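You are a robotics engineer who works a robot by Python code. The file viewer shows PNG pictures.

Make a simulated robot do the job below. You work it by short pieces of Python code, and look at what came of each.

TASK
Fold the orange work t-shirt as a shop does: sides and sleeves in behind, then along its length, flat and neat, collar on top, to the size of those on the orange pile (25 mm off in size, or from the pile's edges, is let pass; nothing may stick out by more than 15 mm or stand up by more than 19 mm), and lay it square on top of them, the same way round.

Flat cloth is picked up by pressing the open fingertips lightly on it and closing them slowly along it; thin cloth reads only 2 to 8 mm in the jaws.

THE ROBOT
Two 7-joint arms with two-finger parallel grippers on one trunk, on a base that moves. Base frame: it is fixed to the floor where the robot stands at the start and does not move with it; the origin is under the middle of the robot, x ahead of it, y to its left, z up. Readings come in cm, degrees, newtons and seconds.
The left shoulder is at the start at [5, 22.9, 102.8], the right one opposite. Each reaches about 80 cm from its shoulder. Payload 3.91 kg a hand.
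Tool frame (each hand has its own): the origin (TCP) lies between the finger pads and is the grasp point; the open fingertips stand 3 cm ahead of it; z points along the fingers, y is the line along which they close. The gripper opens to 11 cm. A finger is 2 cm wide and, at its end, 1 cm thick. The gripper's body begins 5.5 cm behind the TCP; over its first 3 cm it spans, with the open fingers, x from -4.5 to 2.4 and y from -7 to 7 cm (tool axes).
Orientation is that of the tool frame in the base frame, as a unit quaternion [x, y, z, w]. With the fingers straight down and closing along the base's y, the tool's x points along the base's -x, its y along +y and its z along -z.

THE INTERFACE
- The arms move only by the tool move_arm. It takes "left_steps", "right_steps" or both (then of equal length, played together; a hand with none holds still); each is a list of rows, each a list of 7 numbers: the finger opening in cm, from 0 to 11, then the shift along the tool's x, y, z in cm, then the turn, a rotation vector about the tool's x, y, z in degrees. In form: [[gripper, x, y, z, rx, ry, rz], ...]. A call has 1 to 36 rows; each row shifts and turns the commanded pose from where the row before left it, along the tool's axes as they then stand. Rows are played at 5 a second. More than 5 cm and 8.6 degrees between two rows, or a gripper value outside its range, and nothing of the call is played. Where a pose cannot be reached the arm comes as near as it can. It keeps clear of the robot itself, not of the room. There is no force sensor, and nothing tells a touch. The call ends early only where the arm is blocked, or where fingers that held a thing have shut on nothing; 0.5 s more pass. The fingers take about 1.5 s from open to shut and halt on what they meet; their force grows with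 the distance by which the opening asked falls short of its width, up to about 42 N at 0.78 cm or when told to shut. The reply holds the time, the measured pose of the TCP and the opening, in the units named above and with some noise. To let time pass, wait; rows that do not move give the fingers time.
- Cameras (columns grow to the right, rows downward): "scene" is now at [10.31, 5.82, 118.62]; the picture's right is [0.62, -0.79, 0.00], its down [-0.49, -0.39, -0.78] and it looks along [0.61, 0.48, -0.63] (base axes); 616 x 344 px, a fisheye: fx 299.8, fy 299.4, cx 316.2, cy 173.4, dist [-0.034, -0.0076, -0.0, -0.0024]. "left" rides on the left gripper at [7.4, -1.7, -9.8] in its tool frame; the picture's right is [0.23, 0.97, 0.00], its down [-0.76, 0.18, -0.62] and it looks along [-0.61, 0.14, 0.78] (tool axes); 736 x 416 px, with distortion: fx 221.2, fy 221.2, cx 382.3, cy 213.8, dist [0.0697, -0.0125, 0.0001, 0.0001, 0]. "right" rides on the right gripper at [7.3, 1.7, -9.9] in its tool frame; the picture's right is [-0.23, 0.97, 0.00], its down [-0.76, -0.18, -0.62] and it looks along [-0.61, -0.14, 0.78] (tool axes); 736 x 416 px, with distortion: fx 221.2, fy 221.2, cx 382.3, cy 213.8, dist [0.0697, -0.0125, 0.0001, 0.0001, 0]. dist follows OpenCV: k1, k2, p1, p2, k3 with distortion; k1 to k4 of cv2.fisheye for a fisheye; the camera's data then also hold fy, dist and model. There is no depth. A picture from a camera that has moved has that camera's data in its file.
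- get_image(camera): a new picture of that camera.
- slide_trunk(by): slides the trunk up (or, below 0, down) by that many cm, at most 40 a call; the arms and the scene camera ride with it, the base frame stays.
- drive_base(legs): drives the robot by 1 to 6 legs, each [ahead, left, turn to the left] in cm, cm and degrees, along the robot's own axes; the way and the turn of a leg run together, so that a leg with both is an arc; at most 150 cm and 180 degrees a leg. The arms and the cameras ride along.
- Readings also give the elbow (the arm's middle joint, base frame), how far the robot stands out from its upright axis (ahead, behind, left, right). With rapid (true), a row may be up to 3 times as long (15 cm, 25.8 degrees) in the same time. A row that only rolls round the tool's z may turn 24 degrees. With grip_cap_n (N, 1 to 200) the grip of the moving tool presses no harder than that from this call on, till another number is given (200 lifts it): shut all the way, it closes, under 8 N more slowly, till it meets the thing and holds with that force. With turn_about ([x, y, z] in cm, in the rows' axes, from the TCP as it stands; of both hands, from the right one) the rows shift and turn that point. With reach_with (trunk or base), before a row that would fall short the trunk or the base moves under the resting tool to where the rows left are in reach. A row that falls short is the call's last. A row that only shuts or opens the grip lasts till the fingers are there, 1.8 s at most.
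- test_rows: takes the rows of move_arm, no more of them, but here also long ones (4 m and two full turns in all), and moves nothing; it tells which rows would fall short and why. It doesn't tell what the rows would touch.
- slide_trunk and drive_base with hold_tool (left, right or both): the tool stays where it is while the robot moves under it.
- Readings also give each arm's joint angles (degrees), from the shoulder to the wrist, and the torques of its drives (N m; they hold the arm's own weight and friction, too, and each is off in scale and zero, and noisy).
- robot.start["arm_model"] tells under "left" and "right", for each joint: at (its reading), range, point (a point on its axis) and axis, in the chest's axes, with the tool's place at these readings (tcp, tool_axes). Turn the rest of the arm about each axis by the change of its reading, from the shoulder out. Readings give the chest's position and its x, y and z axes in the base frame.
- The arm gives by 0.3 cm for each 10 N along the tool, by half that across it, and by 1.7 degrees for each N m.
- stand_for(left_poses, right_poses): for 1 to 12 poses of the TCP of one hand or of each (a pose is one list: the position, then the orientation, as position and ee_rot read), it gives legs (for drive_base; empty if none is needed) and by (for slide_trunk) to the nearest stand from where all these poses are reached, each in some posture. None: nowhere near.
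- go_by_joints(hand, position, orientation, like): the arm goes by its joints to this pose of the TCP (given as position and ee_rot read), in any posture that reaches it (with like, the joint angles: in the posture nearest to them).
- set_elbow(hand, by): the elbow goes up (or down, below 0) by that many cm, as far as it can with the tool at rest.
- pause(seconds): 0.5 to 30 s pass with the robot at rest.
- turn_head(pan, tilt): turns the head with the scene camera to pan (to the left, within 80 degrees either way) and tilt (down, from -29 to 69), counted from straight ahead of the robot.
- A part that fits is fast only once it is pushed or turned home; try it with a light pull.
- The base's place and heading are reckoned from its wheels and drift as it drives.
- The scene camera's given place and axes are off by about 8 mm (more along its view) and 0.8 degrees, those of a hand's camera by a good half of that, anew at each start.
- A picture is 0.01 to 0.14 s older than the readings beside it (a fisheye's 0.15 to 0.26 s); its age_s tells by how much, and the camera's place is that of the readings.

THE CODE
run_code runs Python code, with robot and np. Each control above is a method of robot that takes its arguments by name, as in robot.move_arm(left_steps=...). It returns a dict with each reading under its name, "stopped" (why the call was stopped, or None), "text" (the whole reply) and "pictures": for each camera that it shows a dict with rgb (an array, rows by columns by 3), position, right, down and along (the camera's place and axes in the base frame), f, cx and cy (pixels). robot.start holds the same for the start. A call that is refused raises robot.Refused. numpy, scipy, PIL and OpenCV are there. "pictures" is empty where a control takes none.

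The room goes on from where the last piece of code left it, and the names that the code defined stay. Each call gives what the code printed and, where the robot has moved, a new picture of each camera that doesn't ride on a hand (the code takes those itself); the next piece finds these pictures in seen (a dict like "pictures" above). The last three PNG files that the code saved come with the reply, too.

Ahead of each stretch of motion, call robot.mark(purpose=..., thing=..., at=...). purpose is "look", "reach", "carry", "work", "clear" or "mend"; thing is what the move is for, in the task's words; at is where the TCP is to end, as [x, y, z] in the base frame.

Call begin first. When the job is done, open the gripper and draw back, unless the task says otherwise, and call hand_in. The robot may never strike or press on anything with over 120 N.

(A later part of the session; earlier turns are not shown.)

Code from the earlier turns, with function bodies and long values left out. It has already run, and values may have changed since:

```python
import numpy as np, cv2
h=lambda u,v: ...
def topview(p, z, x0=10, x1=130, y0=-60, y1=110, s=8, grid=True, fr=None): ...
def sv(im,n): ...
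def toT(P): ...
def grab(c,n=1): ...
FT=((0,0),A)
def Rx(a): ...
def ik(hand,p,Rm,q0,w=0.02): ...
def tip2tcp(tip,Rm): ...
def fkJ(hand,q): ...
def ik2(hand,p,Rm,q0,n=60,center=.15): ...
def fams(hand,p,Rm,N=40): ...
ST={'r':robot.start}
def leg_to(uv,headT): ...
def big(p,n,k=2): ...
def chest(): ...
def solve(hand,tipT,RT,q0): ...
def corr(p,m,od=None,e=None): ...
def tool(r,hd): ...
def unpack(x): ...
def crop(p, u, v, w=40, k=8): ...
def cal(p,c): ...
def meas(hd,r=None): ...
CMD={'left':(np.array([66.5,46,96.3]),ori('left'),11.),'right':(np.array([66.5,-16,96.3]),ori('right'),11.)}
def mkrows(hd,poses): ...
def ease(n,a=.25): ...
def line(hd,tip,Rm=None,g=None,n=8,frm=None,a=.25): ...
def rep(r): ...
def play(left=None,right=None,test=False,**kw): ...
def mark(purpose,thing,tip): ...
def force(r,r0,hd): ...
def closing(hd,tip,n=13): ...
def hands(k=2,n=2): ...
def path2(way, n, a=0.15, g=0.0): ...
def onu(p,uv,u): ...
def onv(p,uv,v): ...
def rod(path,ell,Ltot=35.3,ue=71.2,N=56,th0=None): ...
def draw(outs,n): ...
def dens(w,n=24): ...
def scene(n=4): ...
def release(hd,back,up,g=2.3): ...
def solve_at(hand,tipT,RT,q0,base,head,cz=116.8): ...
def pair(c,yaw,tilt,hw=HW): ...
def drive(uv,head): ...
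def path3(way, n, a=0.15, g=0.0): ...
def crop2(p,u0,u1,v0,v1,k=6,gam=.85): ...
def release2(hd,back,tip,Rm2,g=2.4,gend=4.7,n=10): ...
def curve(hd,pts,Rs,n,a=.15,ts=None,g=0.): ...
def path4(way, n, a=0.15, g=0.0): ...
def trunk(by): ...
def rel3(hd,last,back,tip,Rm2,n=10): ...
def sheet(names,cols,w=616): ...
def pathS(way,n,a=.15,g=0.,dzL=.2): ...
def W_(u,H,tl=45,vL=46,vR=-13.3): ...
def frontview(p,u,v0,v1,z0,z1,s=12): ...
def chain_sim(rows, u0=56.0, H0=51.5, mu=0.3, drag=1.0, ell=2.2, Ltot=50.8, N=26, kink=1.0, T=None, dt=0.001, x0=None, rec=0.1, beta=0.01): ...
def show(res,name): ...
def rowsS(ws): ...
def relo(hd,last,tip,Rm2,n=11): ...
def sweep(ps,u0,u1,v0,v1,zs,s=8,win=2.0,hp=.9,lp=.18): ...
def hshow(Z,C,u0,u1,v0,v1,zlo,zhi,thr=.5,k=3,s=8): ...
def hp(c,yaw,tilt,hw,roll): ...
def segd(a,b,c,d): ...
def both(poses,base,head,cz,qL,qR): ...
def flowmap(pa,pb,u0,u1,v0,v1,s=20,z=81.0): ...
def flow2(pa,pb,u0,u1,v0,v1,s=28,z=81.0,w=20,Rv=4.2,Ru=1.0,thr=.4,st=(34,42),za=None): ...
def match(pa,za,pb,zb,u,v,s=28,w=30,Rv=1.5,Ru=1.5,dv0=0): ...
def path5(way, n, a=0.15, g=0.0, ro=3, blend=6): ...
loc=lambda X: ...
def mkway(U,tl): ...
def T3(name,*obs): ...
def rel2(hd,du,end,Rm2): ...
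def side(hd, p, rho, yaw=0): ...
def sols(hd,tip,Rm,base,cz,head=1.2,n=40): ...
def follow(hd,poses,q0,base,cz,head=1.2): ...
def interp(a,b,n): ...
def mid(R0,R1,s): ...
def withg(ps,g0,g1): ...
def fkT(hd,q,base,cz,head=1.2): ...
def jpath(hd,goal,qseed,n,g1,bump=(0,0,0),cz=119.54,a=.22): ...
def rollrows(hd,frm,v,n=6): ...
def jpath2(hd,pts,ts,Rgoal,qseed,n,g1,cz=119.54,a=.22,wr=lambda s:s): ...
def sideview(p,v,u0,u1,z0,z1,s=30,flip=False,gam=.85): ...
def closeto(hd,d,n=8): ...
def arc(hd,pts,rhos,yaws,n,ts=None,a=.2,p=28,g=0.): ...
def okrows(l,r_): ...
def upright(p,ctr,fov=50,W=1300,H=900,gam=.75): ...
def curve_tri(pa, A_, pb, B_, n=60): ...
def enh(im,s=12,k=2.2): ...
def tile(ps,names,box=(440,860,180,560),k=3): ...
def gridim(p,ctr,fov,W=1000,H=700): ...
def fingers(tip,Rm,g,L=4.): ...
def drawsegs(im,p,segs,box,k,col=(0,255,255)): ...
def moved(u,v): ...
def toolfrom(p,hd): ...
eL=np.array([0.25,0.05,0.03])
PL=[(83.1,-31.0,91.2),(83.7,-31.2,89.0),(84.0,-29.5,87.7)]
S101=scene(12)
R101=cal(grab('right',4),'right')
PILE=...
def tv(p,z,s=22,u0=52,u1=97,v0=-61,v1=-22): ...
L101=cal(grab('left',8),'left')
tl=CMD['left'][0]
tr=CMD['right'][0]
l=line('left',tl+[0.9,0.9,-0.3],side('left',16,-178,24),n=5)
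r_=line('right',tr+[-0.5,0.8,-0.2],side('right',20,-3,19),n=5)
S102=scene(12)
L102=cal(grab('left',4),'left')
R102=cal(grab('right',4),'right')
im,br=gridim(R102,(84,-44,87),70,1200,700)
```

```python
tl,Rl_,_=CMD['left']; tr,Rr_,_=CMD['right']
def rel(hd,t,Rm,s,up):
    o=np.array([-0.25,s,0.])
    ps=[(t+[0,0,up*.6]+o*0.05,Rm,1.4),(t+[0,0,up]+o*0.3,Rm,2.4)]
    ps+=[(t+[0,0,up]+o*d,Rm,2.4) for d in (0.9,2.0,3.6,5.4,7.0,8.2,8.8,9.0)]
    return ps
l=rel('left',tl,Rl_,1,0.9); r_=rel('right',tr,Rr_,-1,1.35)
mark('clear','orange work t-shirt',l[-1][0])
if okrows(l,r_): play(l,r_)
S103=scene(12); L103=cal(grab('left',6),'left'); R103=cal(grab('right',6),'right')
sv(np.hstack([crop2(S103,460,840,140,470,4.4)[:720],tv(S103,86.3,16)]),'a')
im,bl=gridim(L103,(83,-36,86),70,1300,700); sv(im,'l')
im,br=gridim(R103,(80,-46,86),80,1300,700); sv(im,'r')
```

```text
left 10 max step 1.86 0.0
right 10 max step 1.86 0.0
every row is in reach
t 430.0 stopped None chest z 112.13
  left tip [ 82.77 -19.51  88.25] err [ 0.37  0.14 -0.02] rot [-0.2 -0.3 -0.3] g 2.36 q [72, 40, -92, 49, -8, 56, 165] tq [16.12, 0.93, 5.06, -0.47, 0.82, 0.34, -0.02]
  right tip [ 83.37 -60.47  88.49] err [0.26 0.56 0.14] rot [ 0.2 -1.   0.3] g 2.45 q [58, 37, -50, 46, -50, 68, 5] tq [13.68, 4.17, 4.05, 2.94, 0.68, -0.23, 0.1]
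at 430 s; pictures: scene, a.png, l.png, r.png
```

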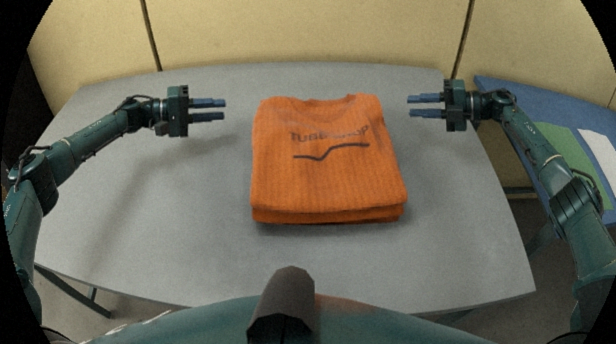

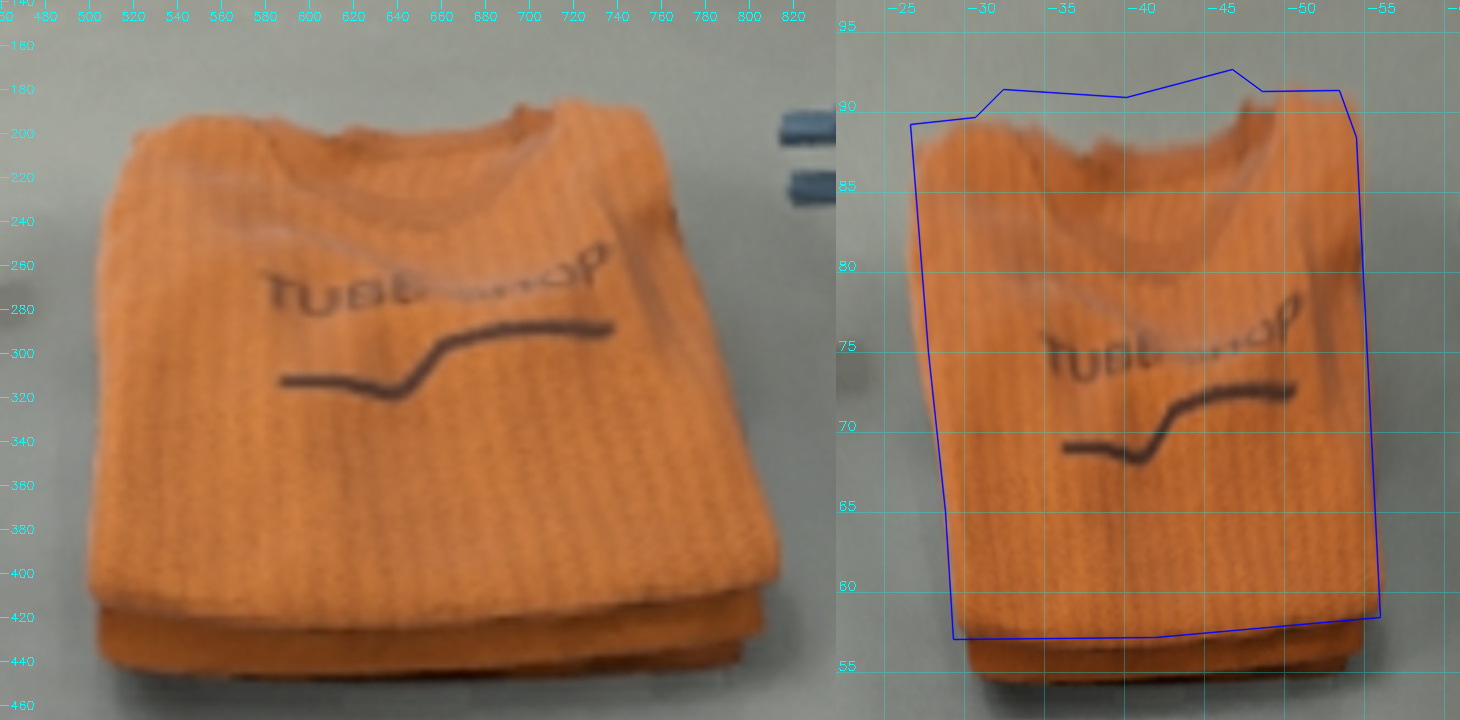

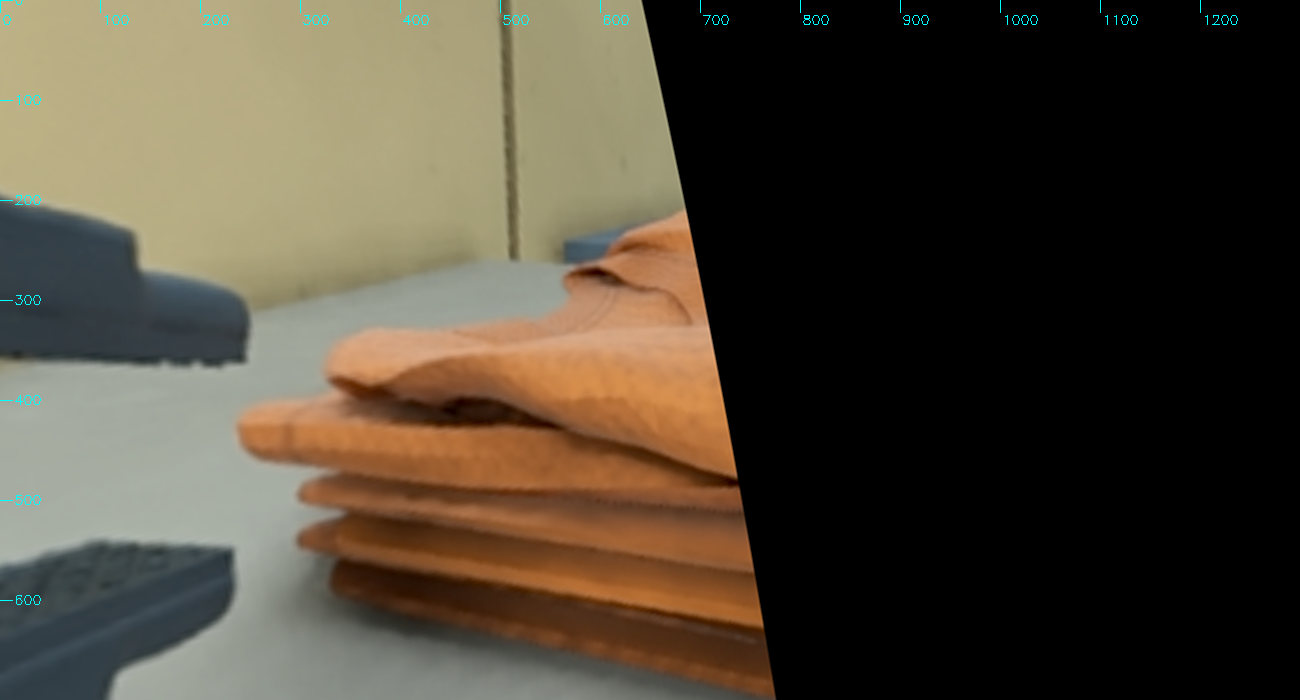

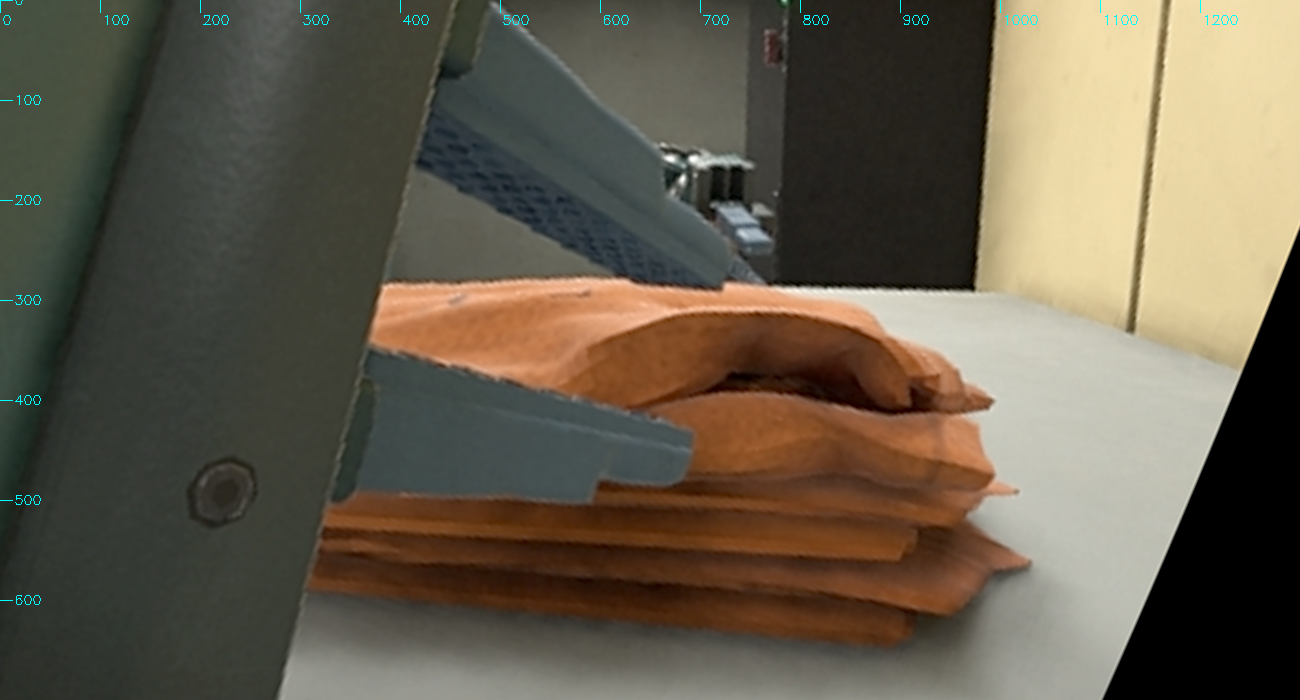

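```python
sv(np.vstack([sideview(R103,-54,66,96,81,91,44),sideview(R103,-50,66,96,81,91,44)]),'a')
sv(np.vstack([sideview(L103,-28,72,95,81,91,44,True),sideview(L103,-50,72,95,81,91,44,True)]),'b')
sv(crop2(S103,560,820,170,350,10,.9),'c')
print(toT(L103['position']),toT(R103['position']))
```

```text
[ 72.   -11.14  92.59] [ 85.99 -74.56  90.97]
at 430 s; pictures: a.png, b.png, c.png
```

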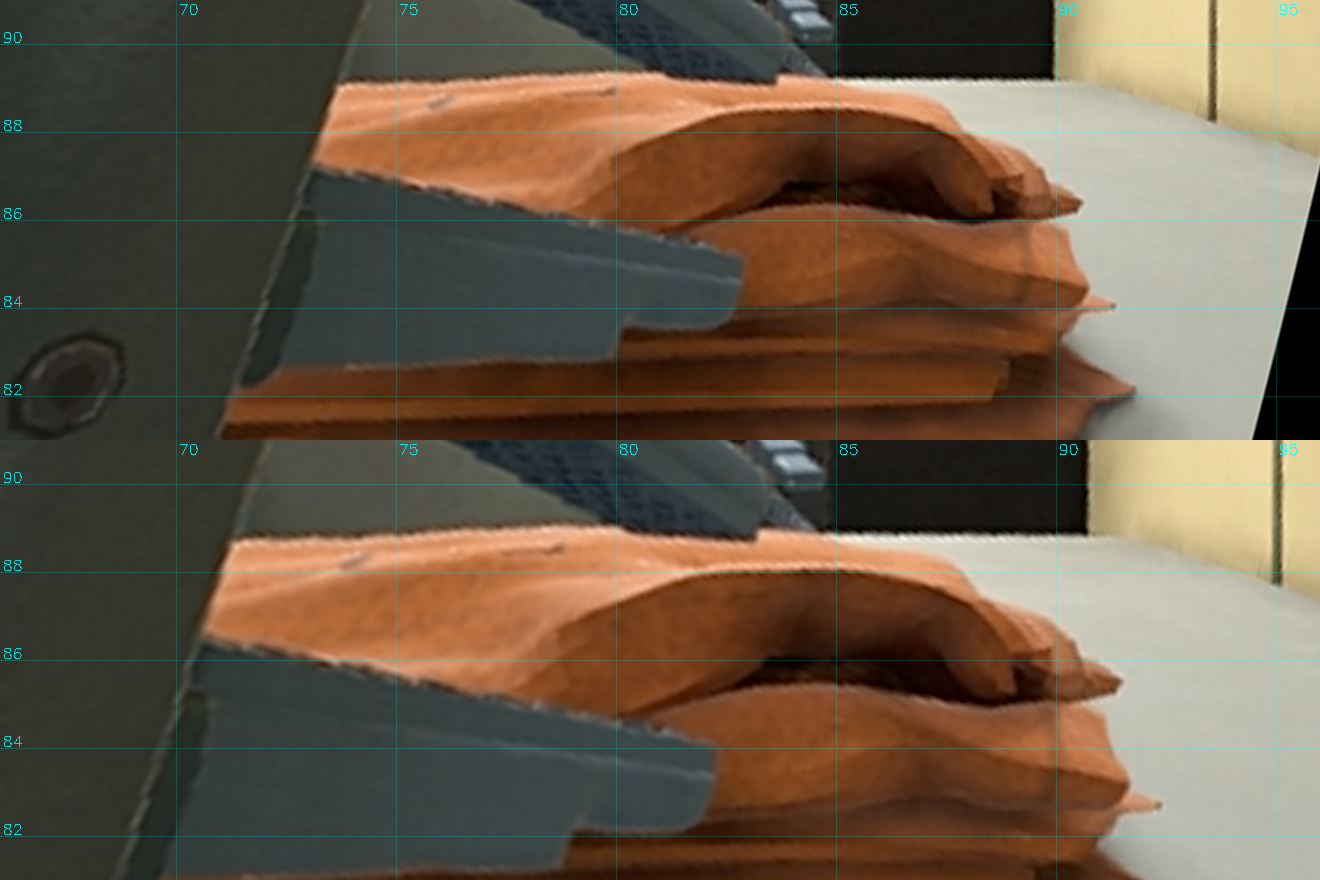

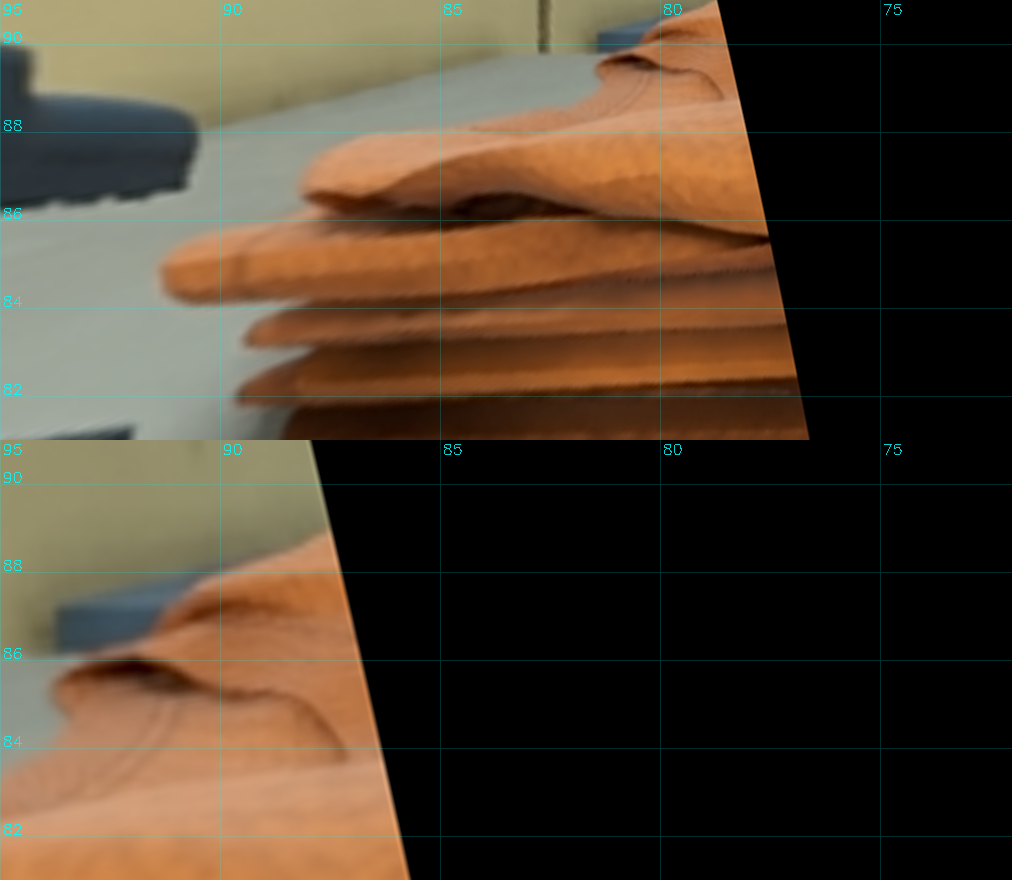

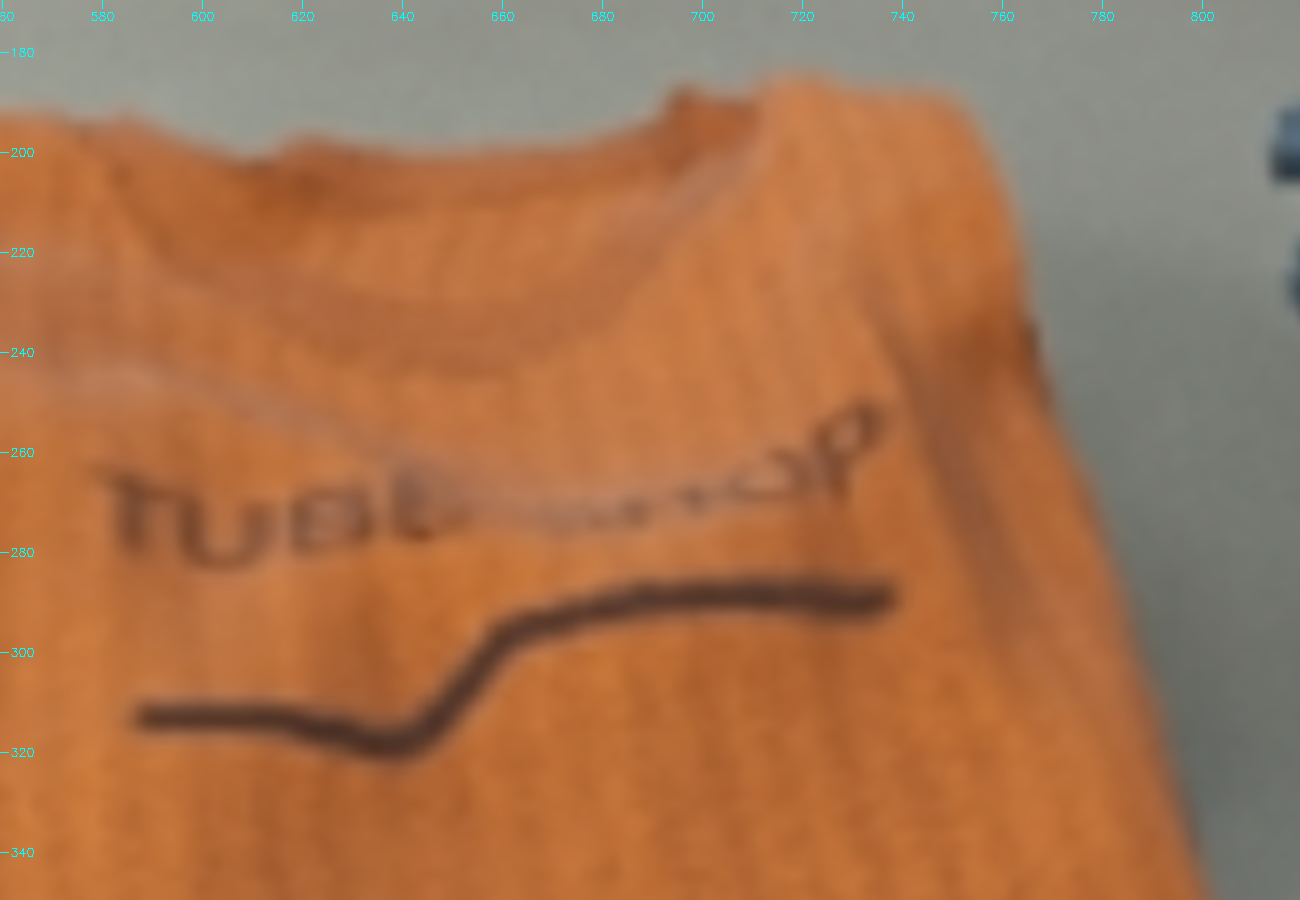

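```python
R103=cal(grab('right',16),'right'); S103=scene(16)
im,br=upright(R103,(83,-52,86.5),fov=36,W=1400,H=700,gam=.42); sv(im,'a')
im,br=gridim(R103,(78,-50,87.5),50,1400,500); sv(im,'b')
for v in (-49,-50.5,-52): print(v,[onv(S103,h(*a),v)[0].round(1).tolist() for a in [(738,289),(733,252)]])
```

```text
-49 [[64.9, -49.0, 93.4], [69.2, -49.0, 93.8]]
-50.5 [[71.7, -50.5, 87.1], [76.8, -50.5, 87.5]]
-52 [[78.5, -52.0, 80.8], [84.5, -52.0, 81.3]]
at 430 s; pictures: a.png, b.png
```

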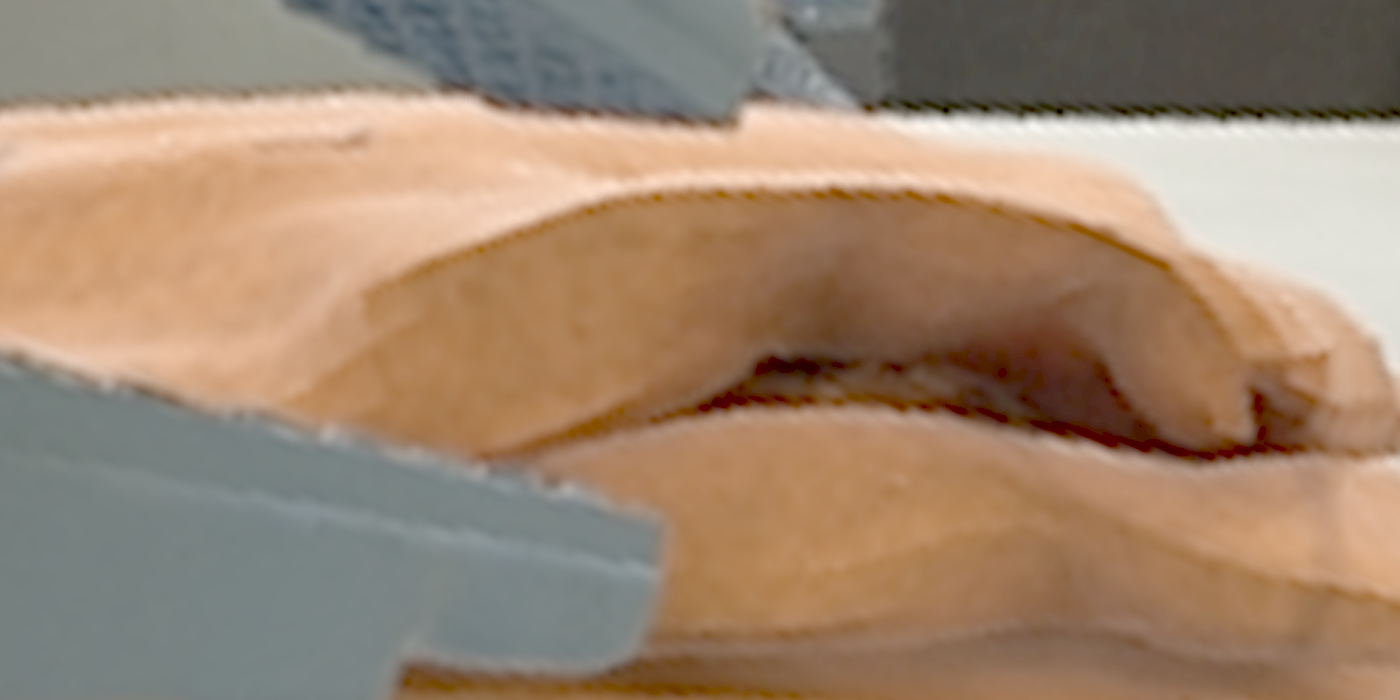

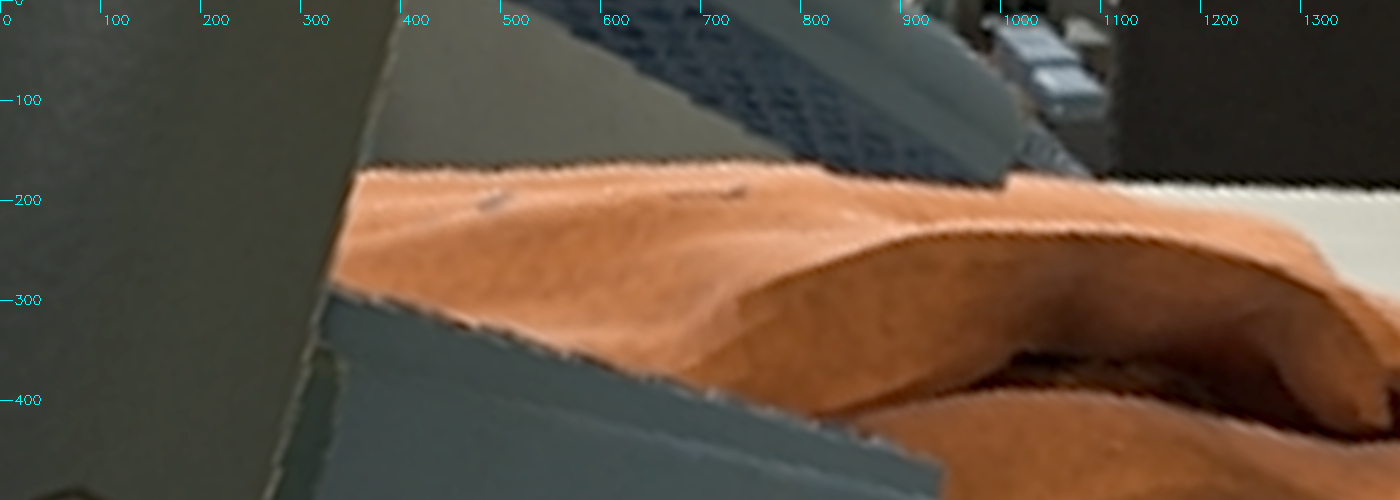

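```python
T3('logo end',(S103,(738,289)),(R103,br(483,207)))
T3('P top',(S103,(734,251)),(R103,br(742,190)))
T3('collar tip R',(S103,(696,188)),(R103,upright(R103,(80,-46,86),fov=80,W=1300,H=700)[1](994,402)))
im,bl=gridim(L103,(83,-36,86),70,1300,700)
T3('collar tip R (L)',(S103,(696,188)),(L103,bl(566,278)))
T3('hem L corner',(S103,(521,200)),(L103,bl(238,420)))
```

```text
logo end [ 73.  -50.2  87.4] [1.13, 1.13]
P top [ 78.2 -50.5  87.8] [1.02, 1.02]
collar tip R [ 92.1 -47.8  85.1] [0.13, 0.13]
collar tip R (L) [ 92.2 -47.7  85.6] [0.33, 0.33]
hem L corner [ 89.3 -26.5  85.6] [0.25, 0.25]
at 430 s; pictures: none, as the robot has not moved
```

```python
T3('logo L end',(S103,(587,313)),(R103,br(505,199)))
T3('logo L end',(S103,(600,313)),(R103,br(483,207)))
T3('T top',(S103,(579,264)),(R103,br(742,190)))
T3('T stem',(S103,(588,279)),(R103,br(672,195)))
# right ridge line in the right camera
for a in [(340,258),(450,232),(560,208),(680,198),(800,200),(880,215),(1000,225),(1150,228)]:
    print(a,[onv(R103,h(*br(*a)),v)[0].round(1).tolist() for v in (-45,-50,-53)])
```

```text
logo L end [ 68.  -36.4  87. ] [0.25, 0.25]
logo L end [ 68.  -37.6  86.9] [0.32, 0.32]
T top [ 74.5 -35.1  87.3] [0.24, 0.24]
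T stem [ 72.7 -36.1  87.1] [0.1, 0.1]
(340, 258) [[67.8, -45.0, 86.2], [70.9, -50.0, 87.0], [72.7, -53.0, 87.5]]
(450, 232) [[70.6, -45.0, 86.9], [73.2, -50.0, 87.6], [74.7, -53.0, 88.0]]
(560, 208) [[73.2, -45.0, 87.6], [75.4, -50.0, 88.1], [76.7, -53.0, 88.5]]
(680, 198) [[75.9, -45.0, 87.9], [77.6, -50.0, 88.4], [78.7, -53.0, 88.7]]
(800, 200) [[78.5, -45.0, 87.9], [79.8, -50.0, 88.4], [80.5, -53.0, 88.7]]
(880, 215) [[80.2, -45.0, 87.7], [81.2, -50.0, 88.2], [81.7, -53.0, 88.6]]
(1000, 225) [[82.5, -45.0, 87.5], [83.1, -50.0, 88.1], [83.5, -53.0, 88.5]]
(1150, 228) [[85.4, -45.0, 87.6], [85.5, -50.0, 88.2], [85.5, -53.0, 88.5]]
at 430 s; pictures: none, as the robot has not moved
```

```python
l=arc('left',[(81,-22,95),(78.5,-26,99.5)],[-178,-140,-90],[24,17,8],15,p=[16,32,50],g=2.4)
mark('look','orange work t-shirt',(69,-26,99.5))
if okrows(l,None): play(l,None)
LA=cal(grab('left',10),'left')
l=line('left',(69.5,-26,99.5),n=6)
if okrows(l,None): play(l,None)
LB=cal(grab('left',10),'left')
big(LA,'a',2); big(LB,'b',2)
```

```text
left 15 max step 1.38 10.32
left 6 max step 3.91 0.0
every row is in reach
t 431.7 stopped None chest z 112.02
  left tip [ 69.7  -25.76  99.38] err [ 0.2   0.24 -0.12] rot [-0.1 -0.3 -0.3] g 2.36 q [104, 63, -120, 105, 4, 27, 168] tq [12.28, -2.58, 6.46, -1.02, 0.55, 0.29, 0.03]
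  right tip [ 83.34 -60.57  88.49] err [0.23 0.46 0.14] rot [ 0.2 -1.   0.3] g 2.45 q [58, 37, -52, 46, -49, 67, 5] tq [13.66, 3.37, 4.21, 2.32, 0.74, -0.16, -0.01]
at 432 s; pictures: scene, a.png, b.png
```

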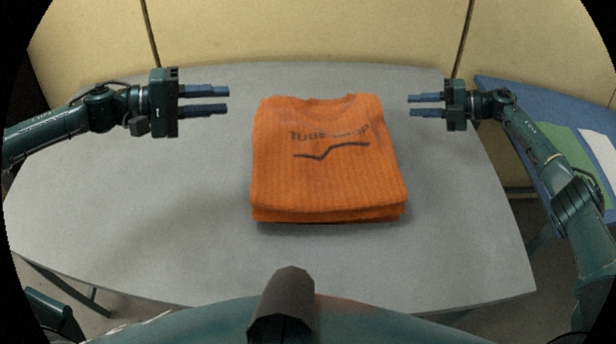

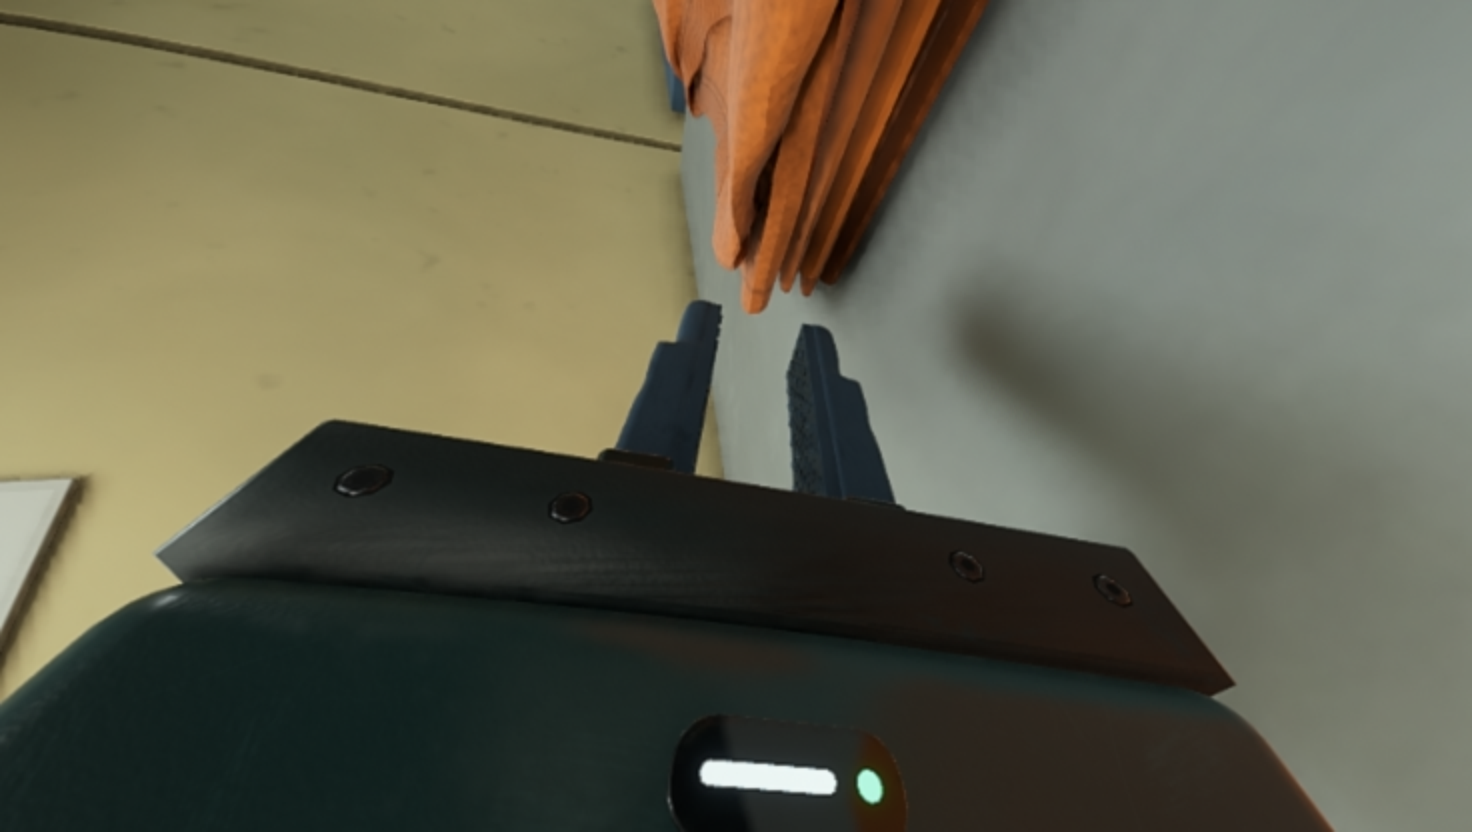

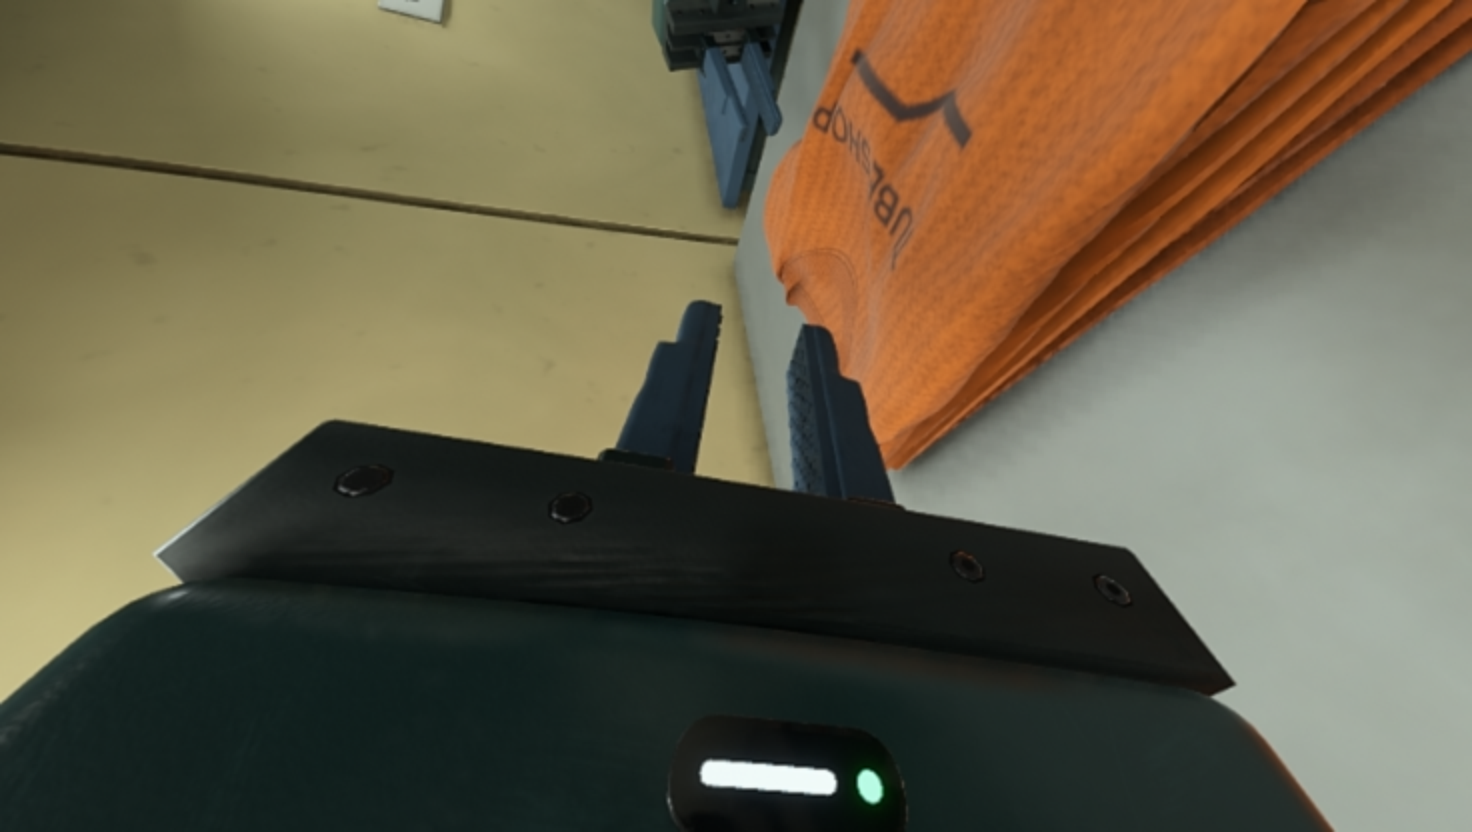

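```python
l=line('left',(64.5,-19.5,102.5),n=5)
mark('clear','orange work t-shirt',(64.5,-19.5,102.5))
if okrows(l,None): play(l,None)
LC=cal(grab('left',12),'left')
print(toT(LB['position']),toT(LC['position']))
sv(np.hstack([topview(LB,86.8,54,94,-58,-24,s=18,fr=FT),topview(LC,86.8,54,94,-58,-24,s=18,fr=FT)]),'a')
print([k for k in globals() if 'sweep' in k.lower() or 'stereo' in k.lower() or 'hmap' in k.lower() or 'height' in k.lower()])
```

```text
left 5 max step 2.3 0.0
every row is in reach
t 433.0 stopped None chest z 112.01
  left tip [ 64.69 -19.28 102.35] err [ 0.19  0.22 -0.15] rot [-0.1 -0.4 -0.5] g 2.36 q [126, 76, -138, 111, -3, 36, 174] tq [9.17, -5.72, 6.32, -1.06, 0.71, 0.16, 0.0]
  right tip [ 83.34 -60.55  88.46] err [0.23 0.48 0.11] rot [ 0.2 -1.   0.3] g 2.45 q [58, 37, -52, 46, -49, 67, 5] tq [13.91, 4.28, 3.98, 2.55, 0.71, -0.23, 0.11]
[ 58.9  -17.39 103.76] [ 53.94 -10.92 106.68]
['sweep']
at 433 s; pictures: scene, a.png
```

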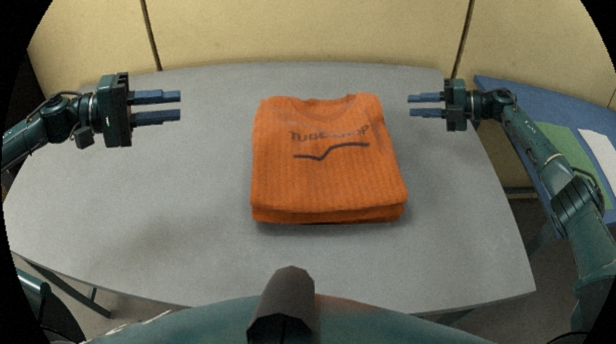

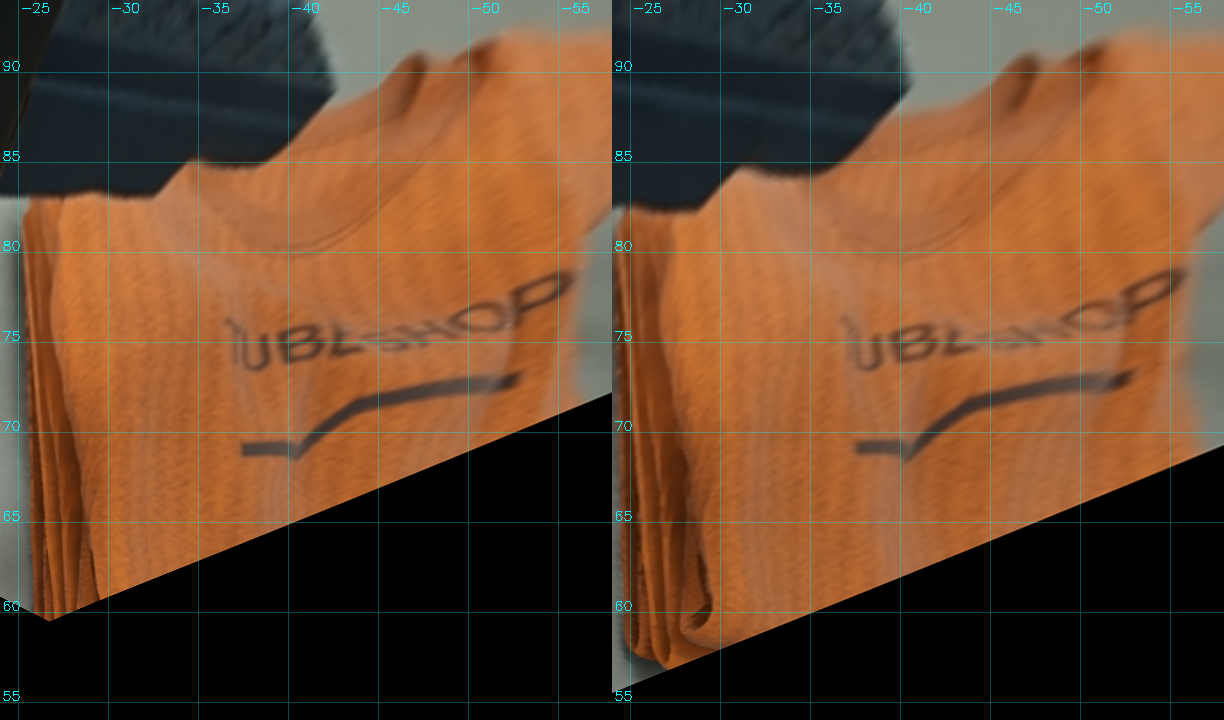

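```python
S104=scene(32)
def hmap(pa,pb,u0=55,u1=92,v0=-57,v1=-25,s=8,zs=np.arange(84,90.01,.1),win=1.0,hp=.7,lp=.15):
    def f(p,z):
        im=topview(p,z,u0,u1,v0,v1,s=s,grid=False,fr=FT).astype(np.float32); g=np.log(im[...,0]+8)
        return cv2.GaussianBlur(g,(0,0),lp*s)-cv2.GaussianBlur(g,(0,0),hp*s),(im[...,0]>1.25*im[...,2]+10)
    C=[];G=lambda x:cv2.GaussianBlur(x,(0,0),win*s)
    for z in zs:
        a,ma=f(pa,z); b,mb=f(pb,z); a=np.clip(a,-.04,.04); b=np.clip(b,-.04,.04)
        C.append(G(a*b)/np.sqrt(G(a*a)*G(b*b)+1e-12))
    return np.array(C),zs
def showh(Z,W_,u0=55,u1=92,v0=-57,v1=-25,s=8,k=3,zr=(84.5,89)):
    im=cv2.applyColorMap(np.clip((Z-zr[0])/(zr[1]-zr[0])*255,0,255).astype(np.uint8),cv2.COLORMAP_TURBO)[...,::-1].copy(); im=(im*np.clip(W_,0.15,1)[...,None]).astype(np.uint8)
    im=cv2.resize(im,None,fx=k,fy=k,interpolation=cv2.INTER_NEAREST)
    for u in range(58,u1,3):
        for v in range(v0+2,v1,3):
            r,c=int((u1-u)*s),int((v1-v)*s); cv2.putText(im,'%.1f'%Z[r,c],(c*k-16,r*k+4),0,.42,(255,255,255) if W_[r,c]>.6 else (130,130,130),1,cv2.LINE_AA)
    for u in range(60,u1,5): cv2.putText(im,str(u),(0,(u1-u)*s*k),0,.45,(0,255,255),1)
    for v in range(-55,v1,5): cv2.putText(im,str(v),((v1-v)*s*k-12,12),0,.45,(0,255,255),1)
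    return im
C,zs=hmap(S104,LB); Z=zs[C.argmax(0)]; a1=showh(Z,C.max(0)*1.3)
C2,_=hmap(LB,LC,hp=.5,lp=.1); Z2=zs[C2.argmax(0)]; a2=showh(Z2,C2.max(0))
sv(np.hstack([a1,a2]),'a')
```

```text
at 433 s; pictures: a.png
```

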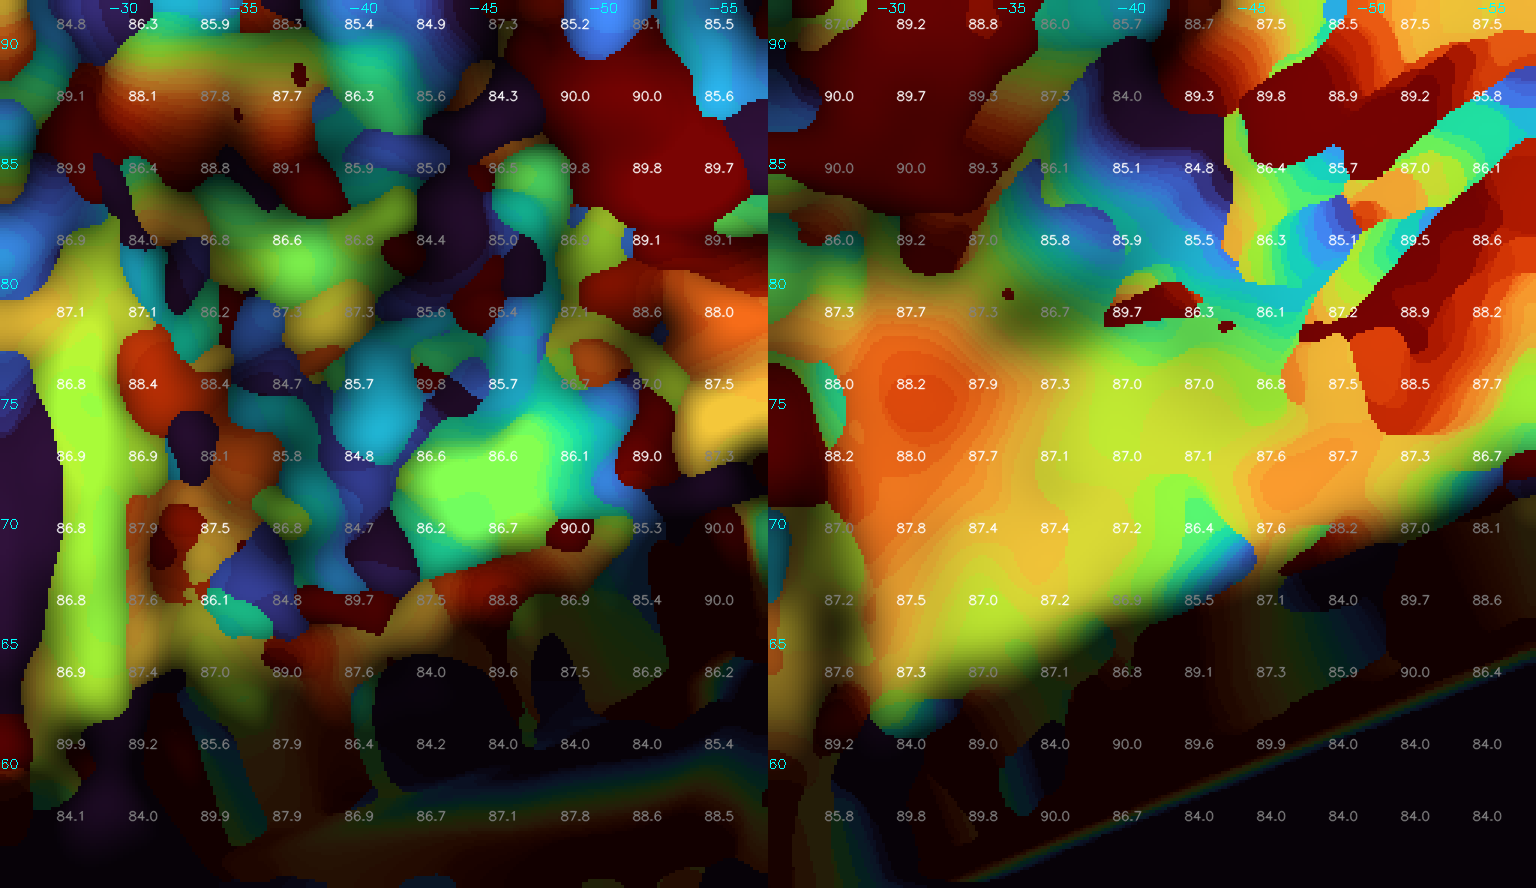

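```python
eR=np.array([0.2,0.5,0.15]); RP=side('right',14,0,20)
P1=np.array([86.3,-49.0,0])
r_=curve('right',[np.array([84.0,-57.0,91.3])-eR,P1+[0,0,91.0]-eR],[mid(CMD['right'][1],RP,.5),RP],8,g=2.4); r_=withg(r_,2.4,0.)
r_+=line('right',P1+[0,0,86.0]-eR,n=6,frm=r_[-1])
mark('work','orange work t-shirt',P1+[0,0,86.0])
r0=ST['r']
if okrows(None,r_): play(None,r_)
print(force(ST['r'],r0,'right').round(1))
S105=scene(6); R105=cal(grab('right',4),'right'); L105=cal(grab('left',4),'left')
sv(crop2(S105,460,880,140,470,5),'s')
im,br=gridim(R105,(84,-48,86),70,1200,700); sv(im,'r')
```

```text
right 14 max step 2.84 0.97
every row is in reach
t 436.1 stopped None chest z 112.02
  left tip [ 64.72 -19.26 102.38] err [ 0.22  0.24 -0.12] rot [-0.1 -0.4 -0.5] g 2.36 q [127, 76, -139, 111, -3, 36, 174] tq [8.98, -5.57, 6.48, -0.81, 0.65, 0.14, -0.01]
  right tip [ 86.34 -48.95  86.07] err [0.24 0.55 0.22] rot [ 0.2 -0.9  0.4] g 0.0 q [58, 21, -50, 36, -49, 60, -4] tq [14.72, 2.28, 2.59, 3.18, 0.43, -0.26, 0.1]
[ 2.3  3.6 -0.7]
at 436 s; pictures: scene, s.png, r.png
```

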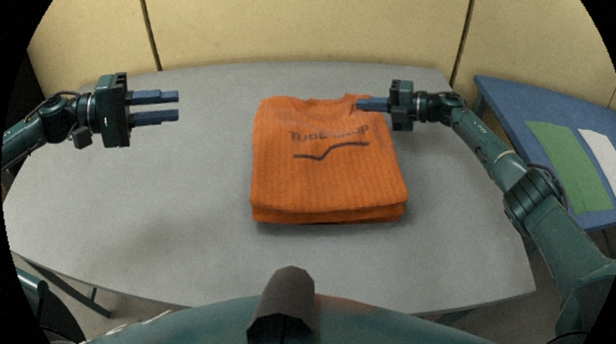

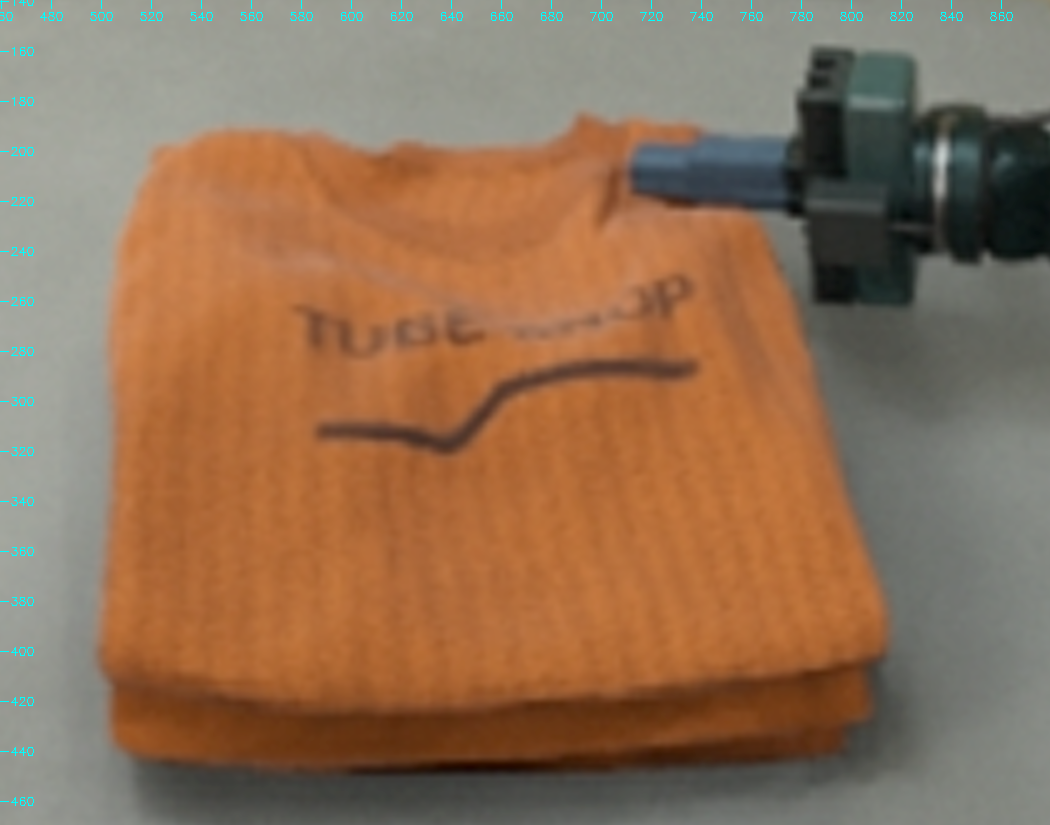

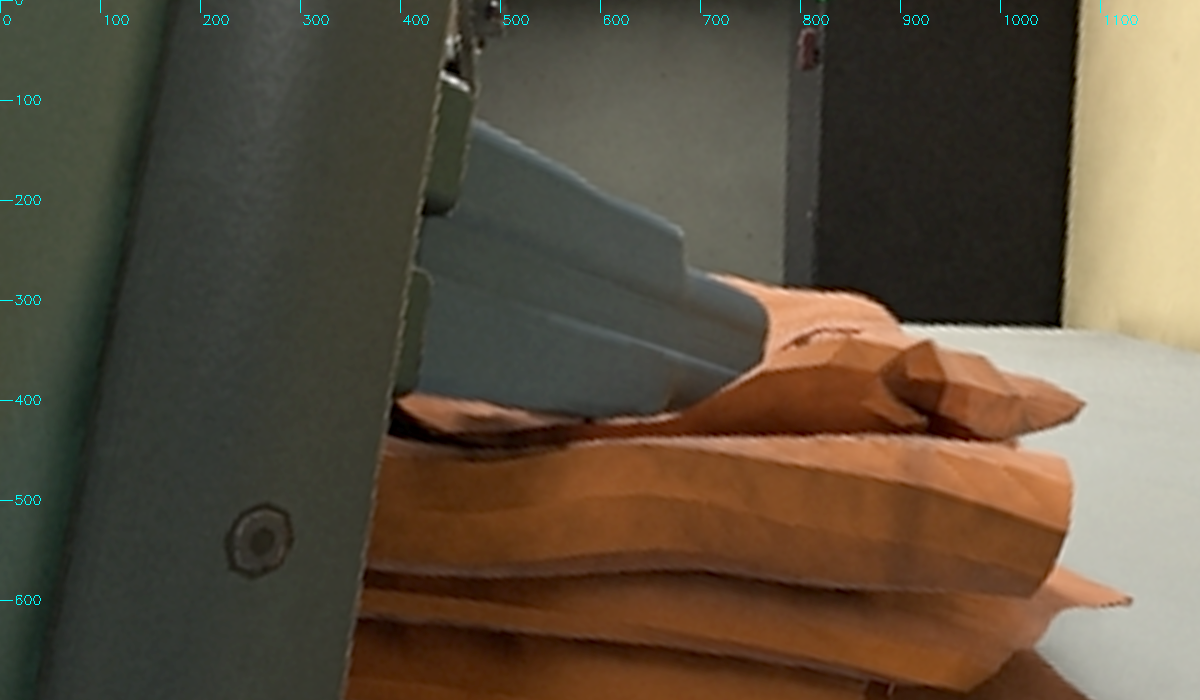

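```python
RP=side('right',15,0,20)
r_=line('right',P1+[0,0,85.3]-eR,RP,n=3)
r0=ST['r']; play(None,r_); print(force(ST['r'],r0,'right').round(1))
R106=cal(grab('right',2),'right'); im,br=gridim(R106,(84,-48,86),70,1200,700); sv(im,'a')
P2=np.array([82.0,-49.2,0])
r_=curve('right',[P1+[0,0,89.5]-eR,P2+[0,0,91.0]-eR],[RP,RP],7)
mark('work','orange work t-shirt',P2+[0,0,85.5])
if okrows(None,r_): play(None,r_)
S107=scene(8); R107=cal(grab('right',4),'right'); L107=cal(grab('left',6),'left')
sv(sideview(R107,-53,72,96,81,91,50),'r')
im,_=upright(L107,(82,-48,87),fov=32,W=1300,H=450); im2,_=upright(LC,(82,-48,87),fov=32,W=1300,H=450); sv(np.vstack([im2,im]),'l')
```

```text
t 436.9 stopped None chest z 112.02
  left tip [ 64.7  -19.26 102.4 ] err [ 0.2   0.24 -0.1 ] rot [-0.1 -0.4 -0.5] g 2.36 q [127, 76, -139, 111, -3, 36, 174] tq [8.89, -5.68, 6.3, -0.84, 0.63, 0.11, 0.01]
  right tip [ 86.32 -49.01  85.57] err [0.22 0.49 0.42] rot [ 0.5 -1.   0.4] g 0.0 q [58, 20, -50, 35, -49, 60, -4] tq [12.04, 2.11, 1.06, 2.31, -0.21, -0.24, 0.07]
[-0.3  0.6 -4.3]
right 7 max step 1.96 0.0
every row is in reach
t 438.9 stopped None chest z 112.01
  left tip [ 64.74 -19.26 102.37] err [ 0.24  0.24 -0.13] rot [-0.1 -0.4 -0.5] g 2.36 q [127, 76, -139, 111, -3, 36, 174] tq [9.36, -5.72, 6.23, -0.93, 0.63, 0.11, 0.03]
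  right tip [ 81.92 -49.2   90.96] err [0.12 0.5  0.11] rot [ 0.2 -0.8  0.1] g 0.0 q [54, 35, -53, 66, -52, 49, 12] tq [14.12, 2.3, 5.22, 2.46, 0.66, -0.23, 0.05]
at 439 s; pictures: scene, a.png, r.png, l.png
```

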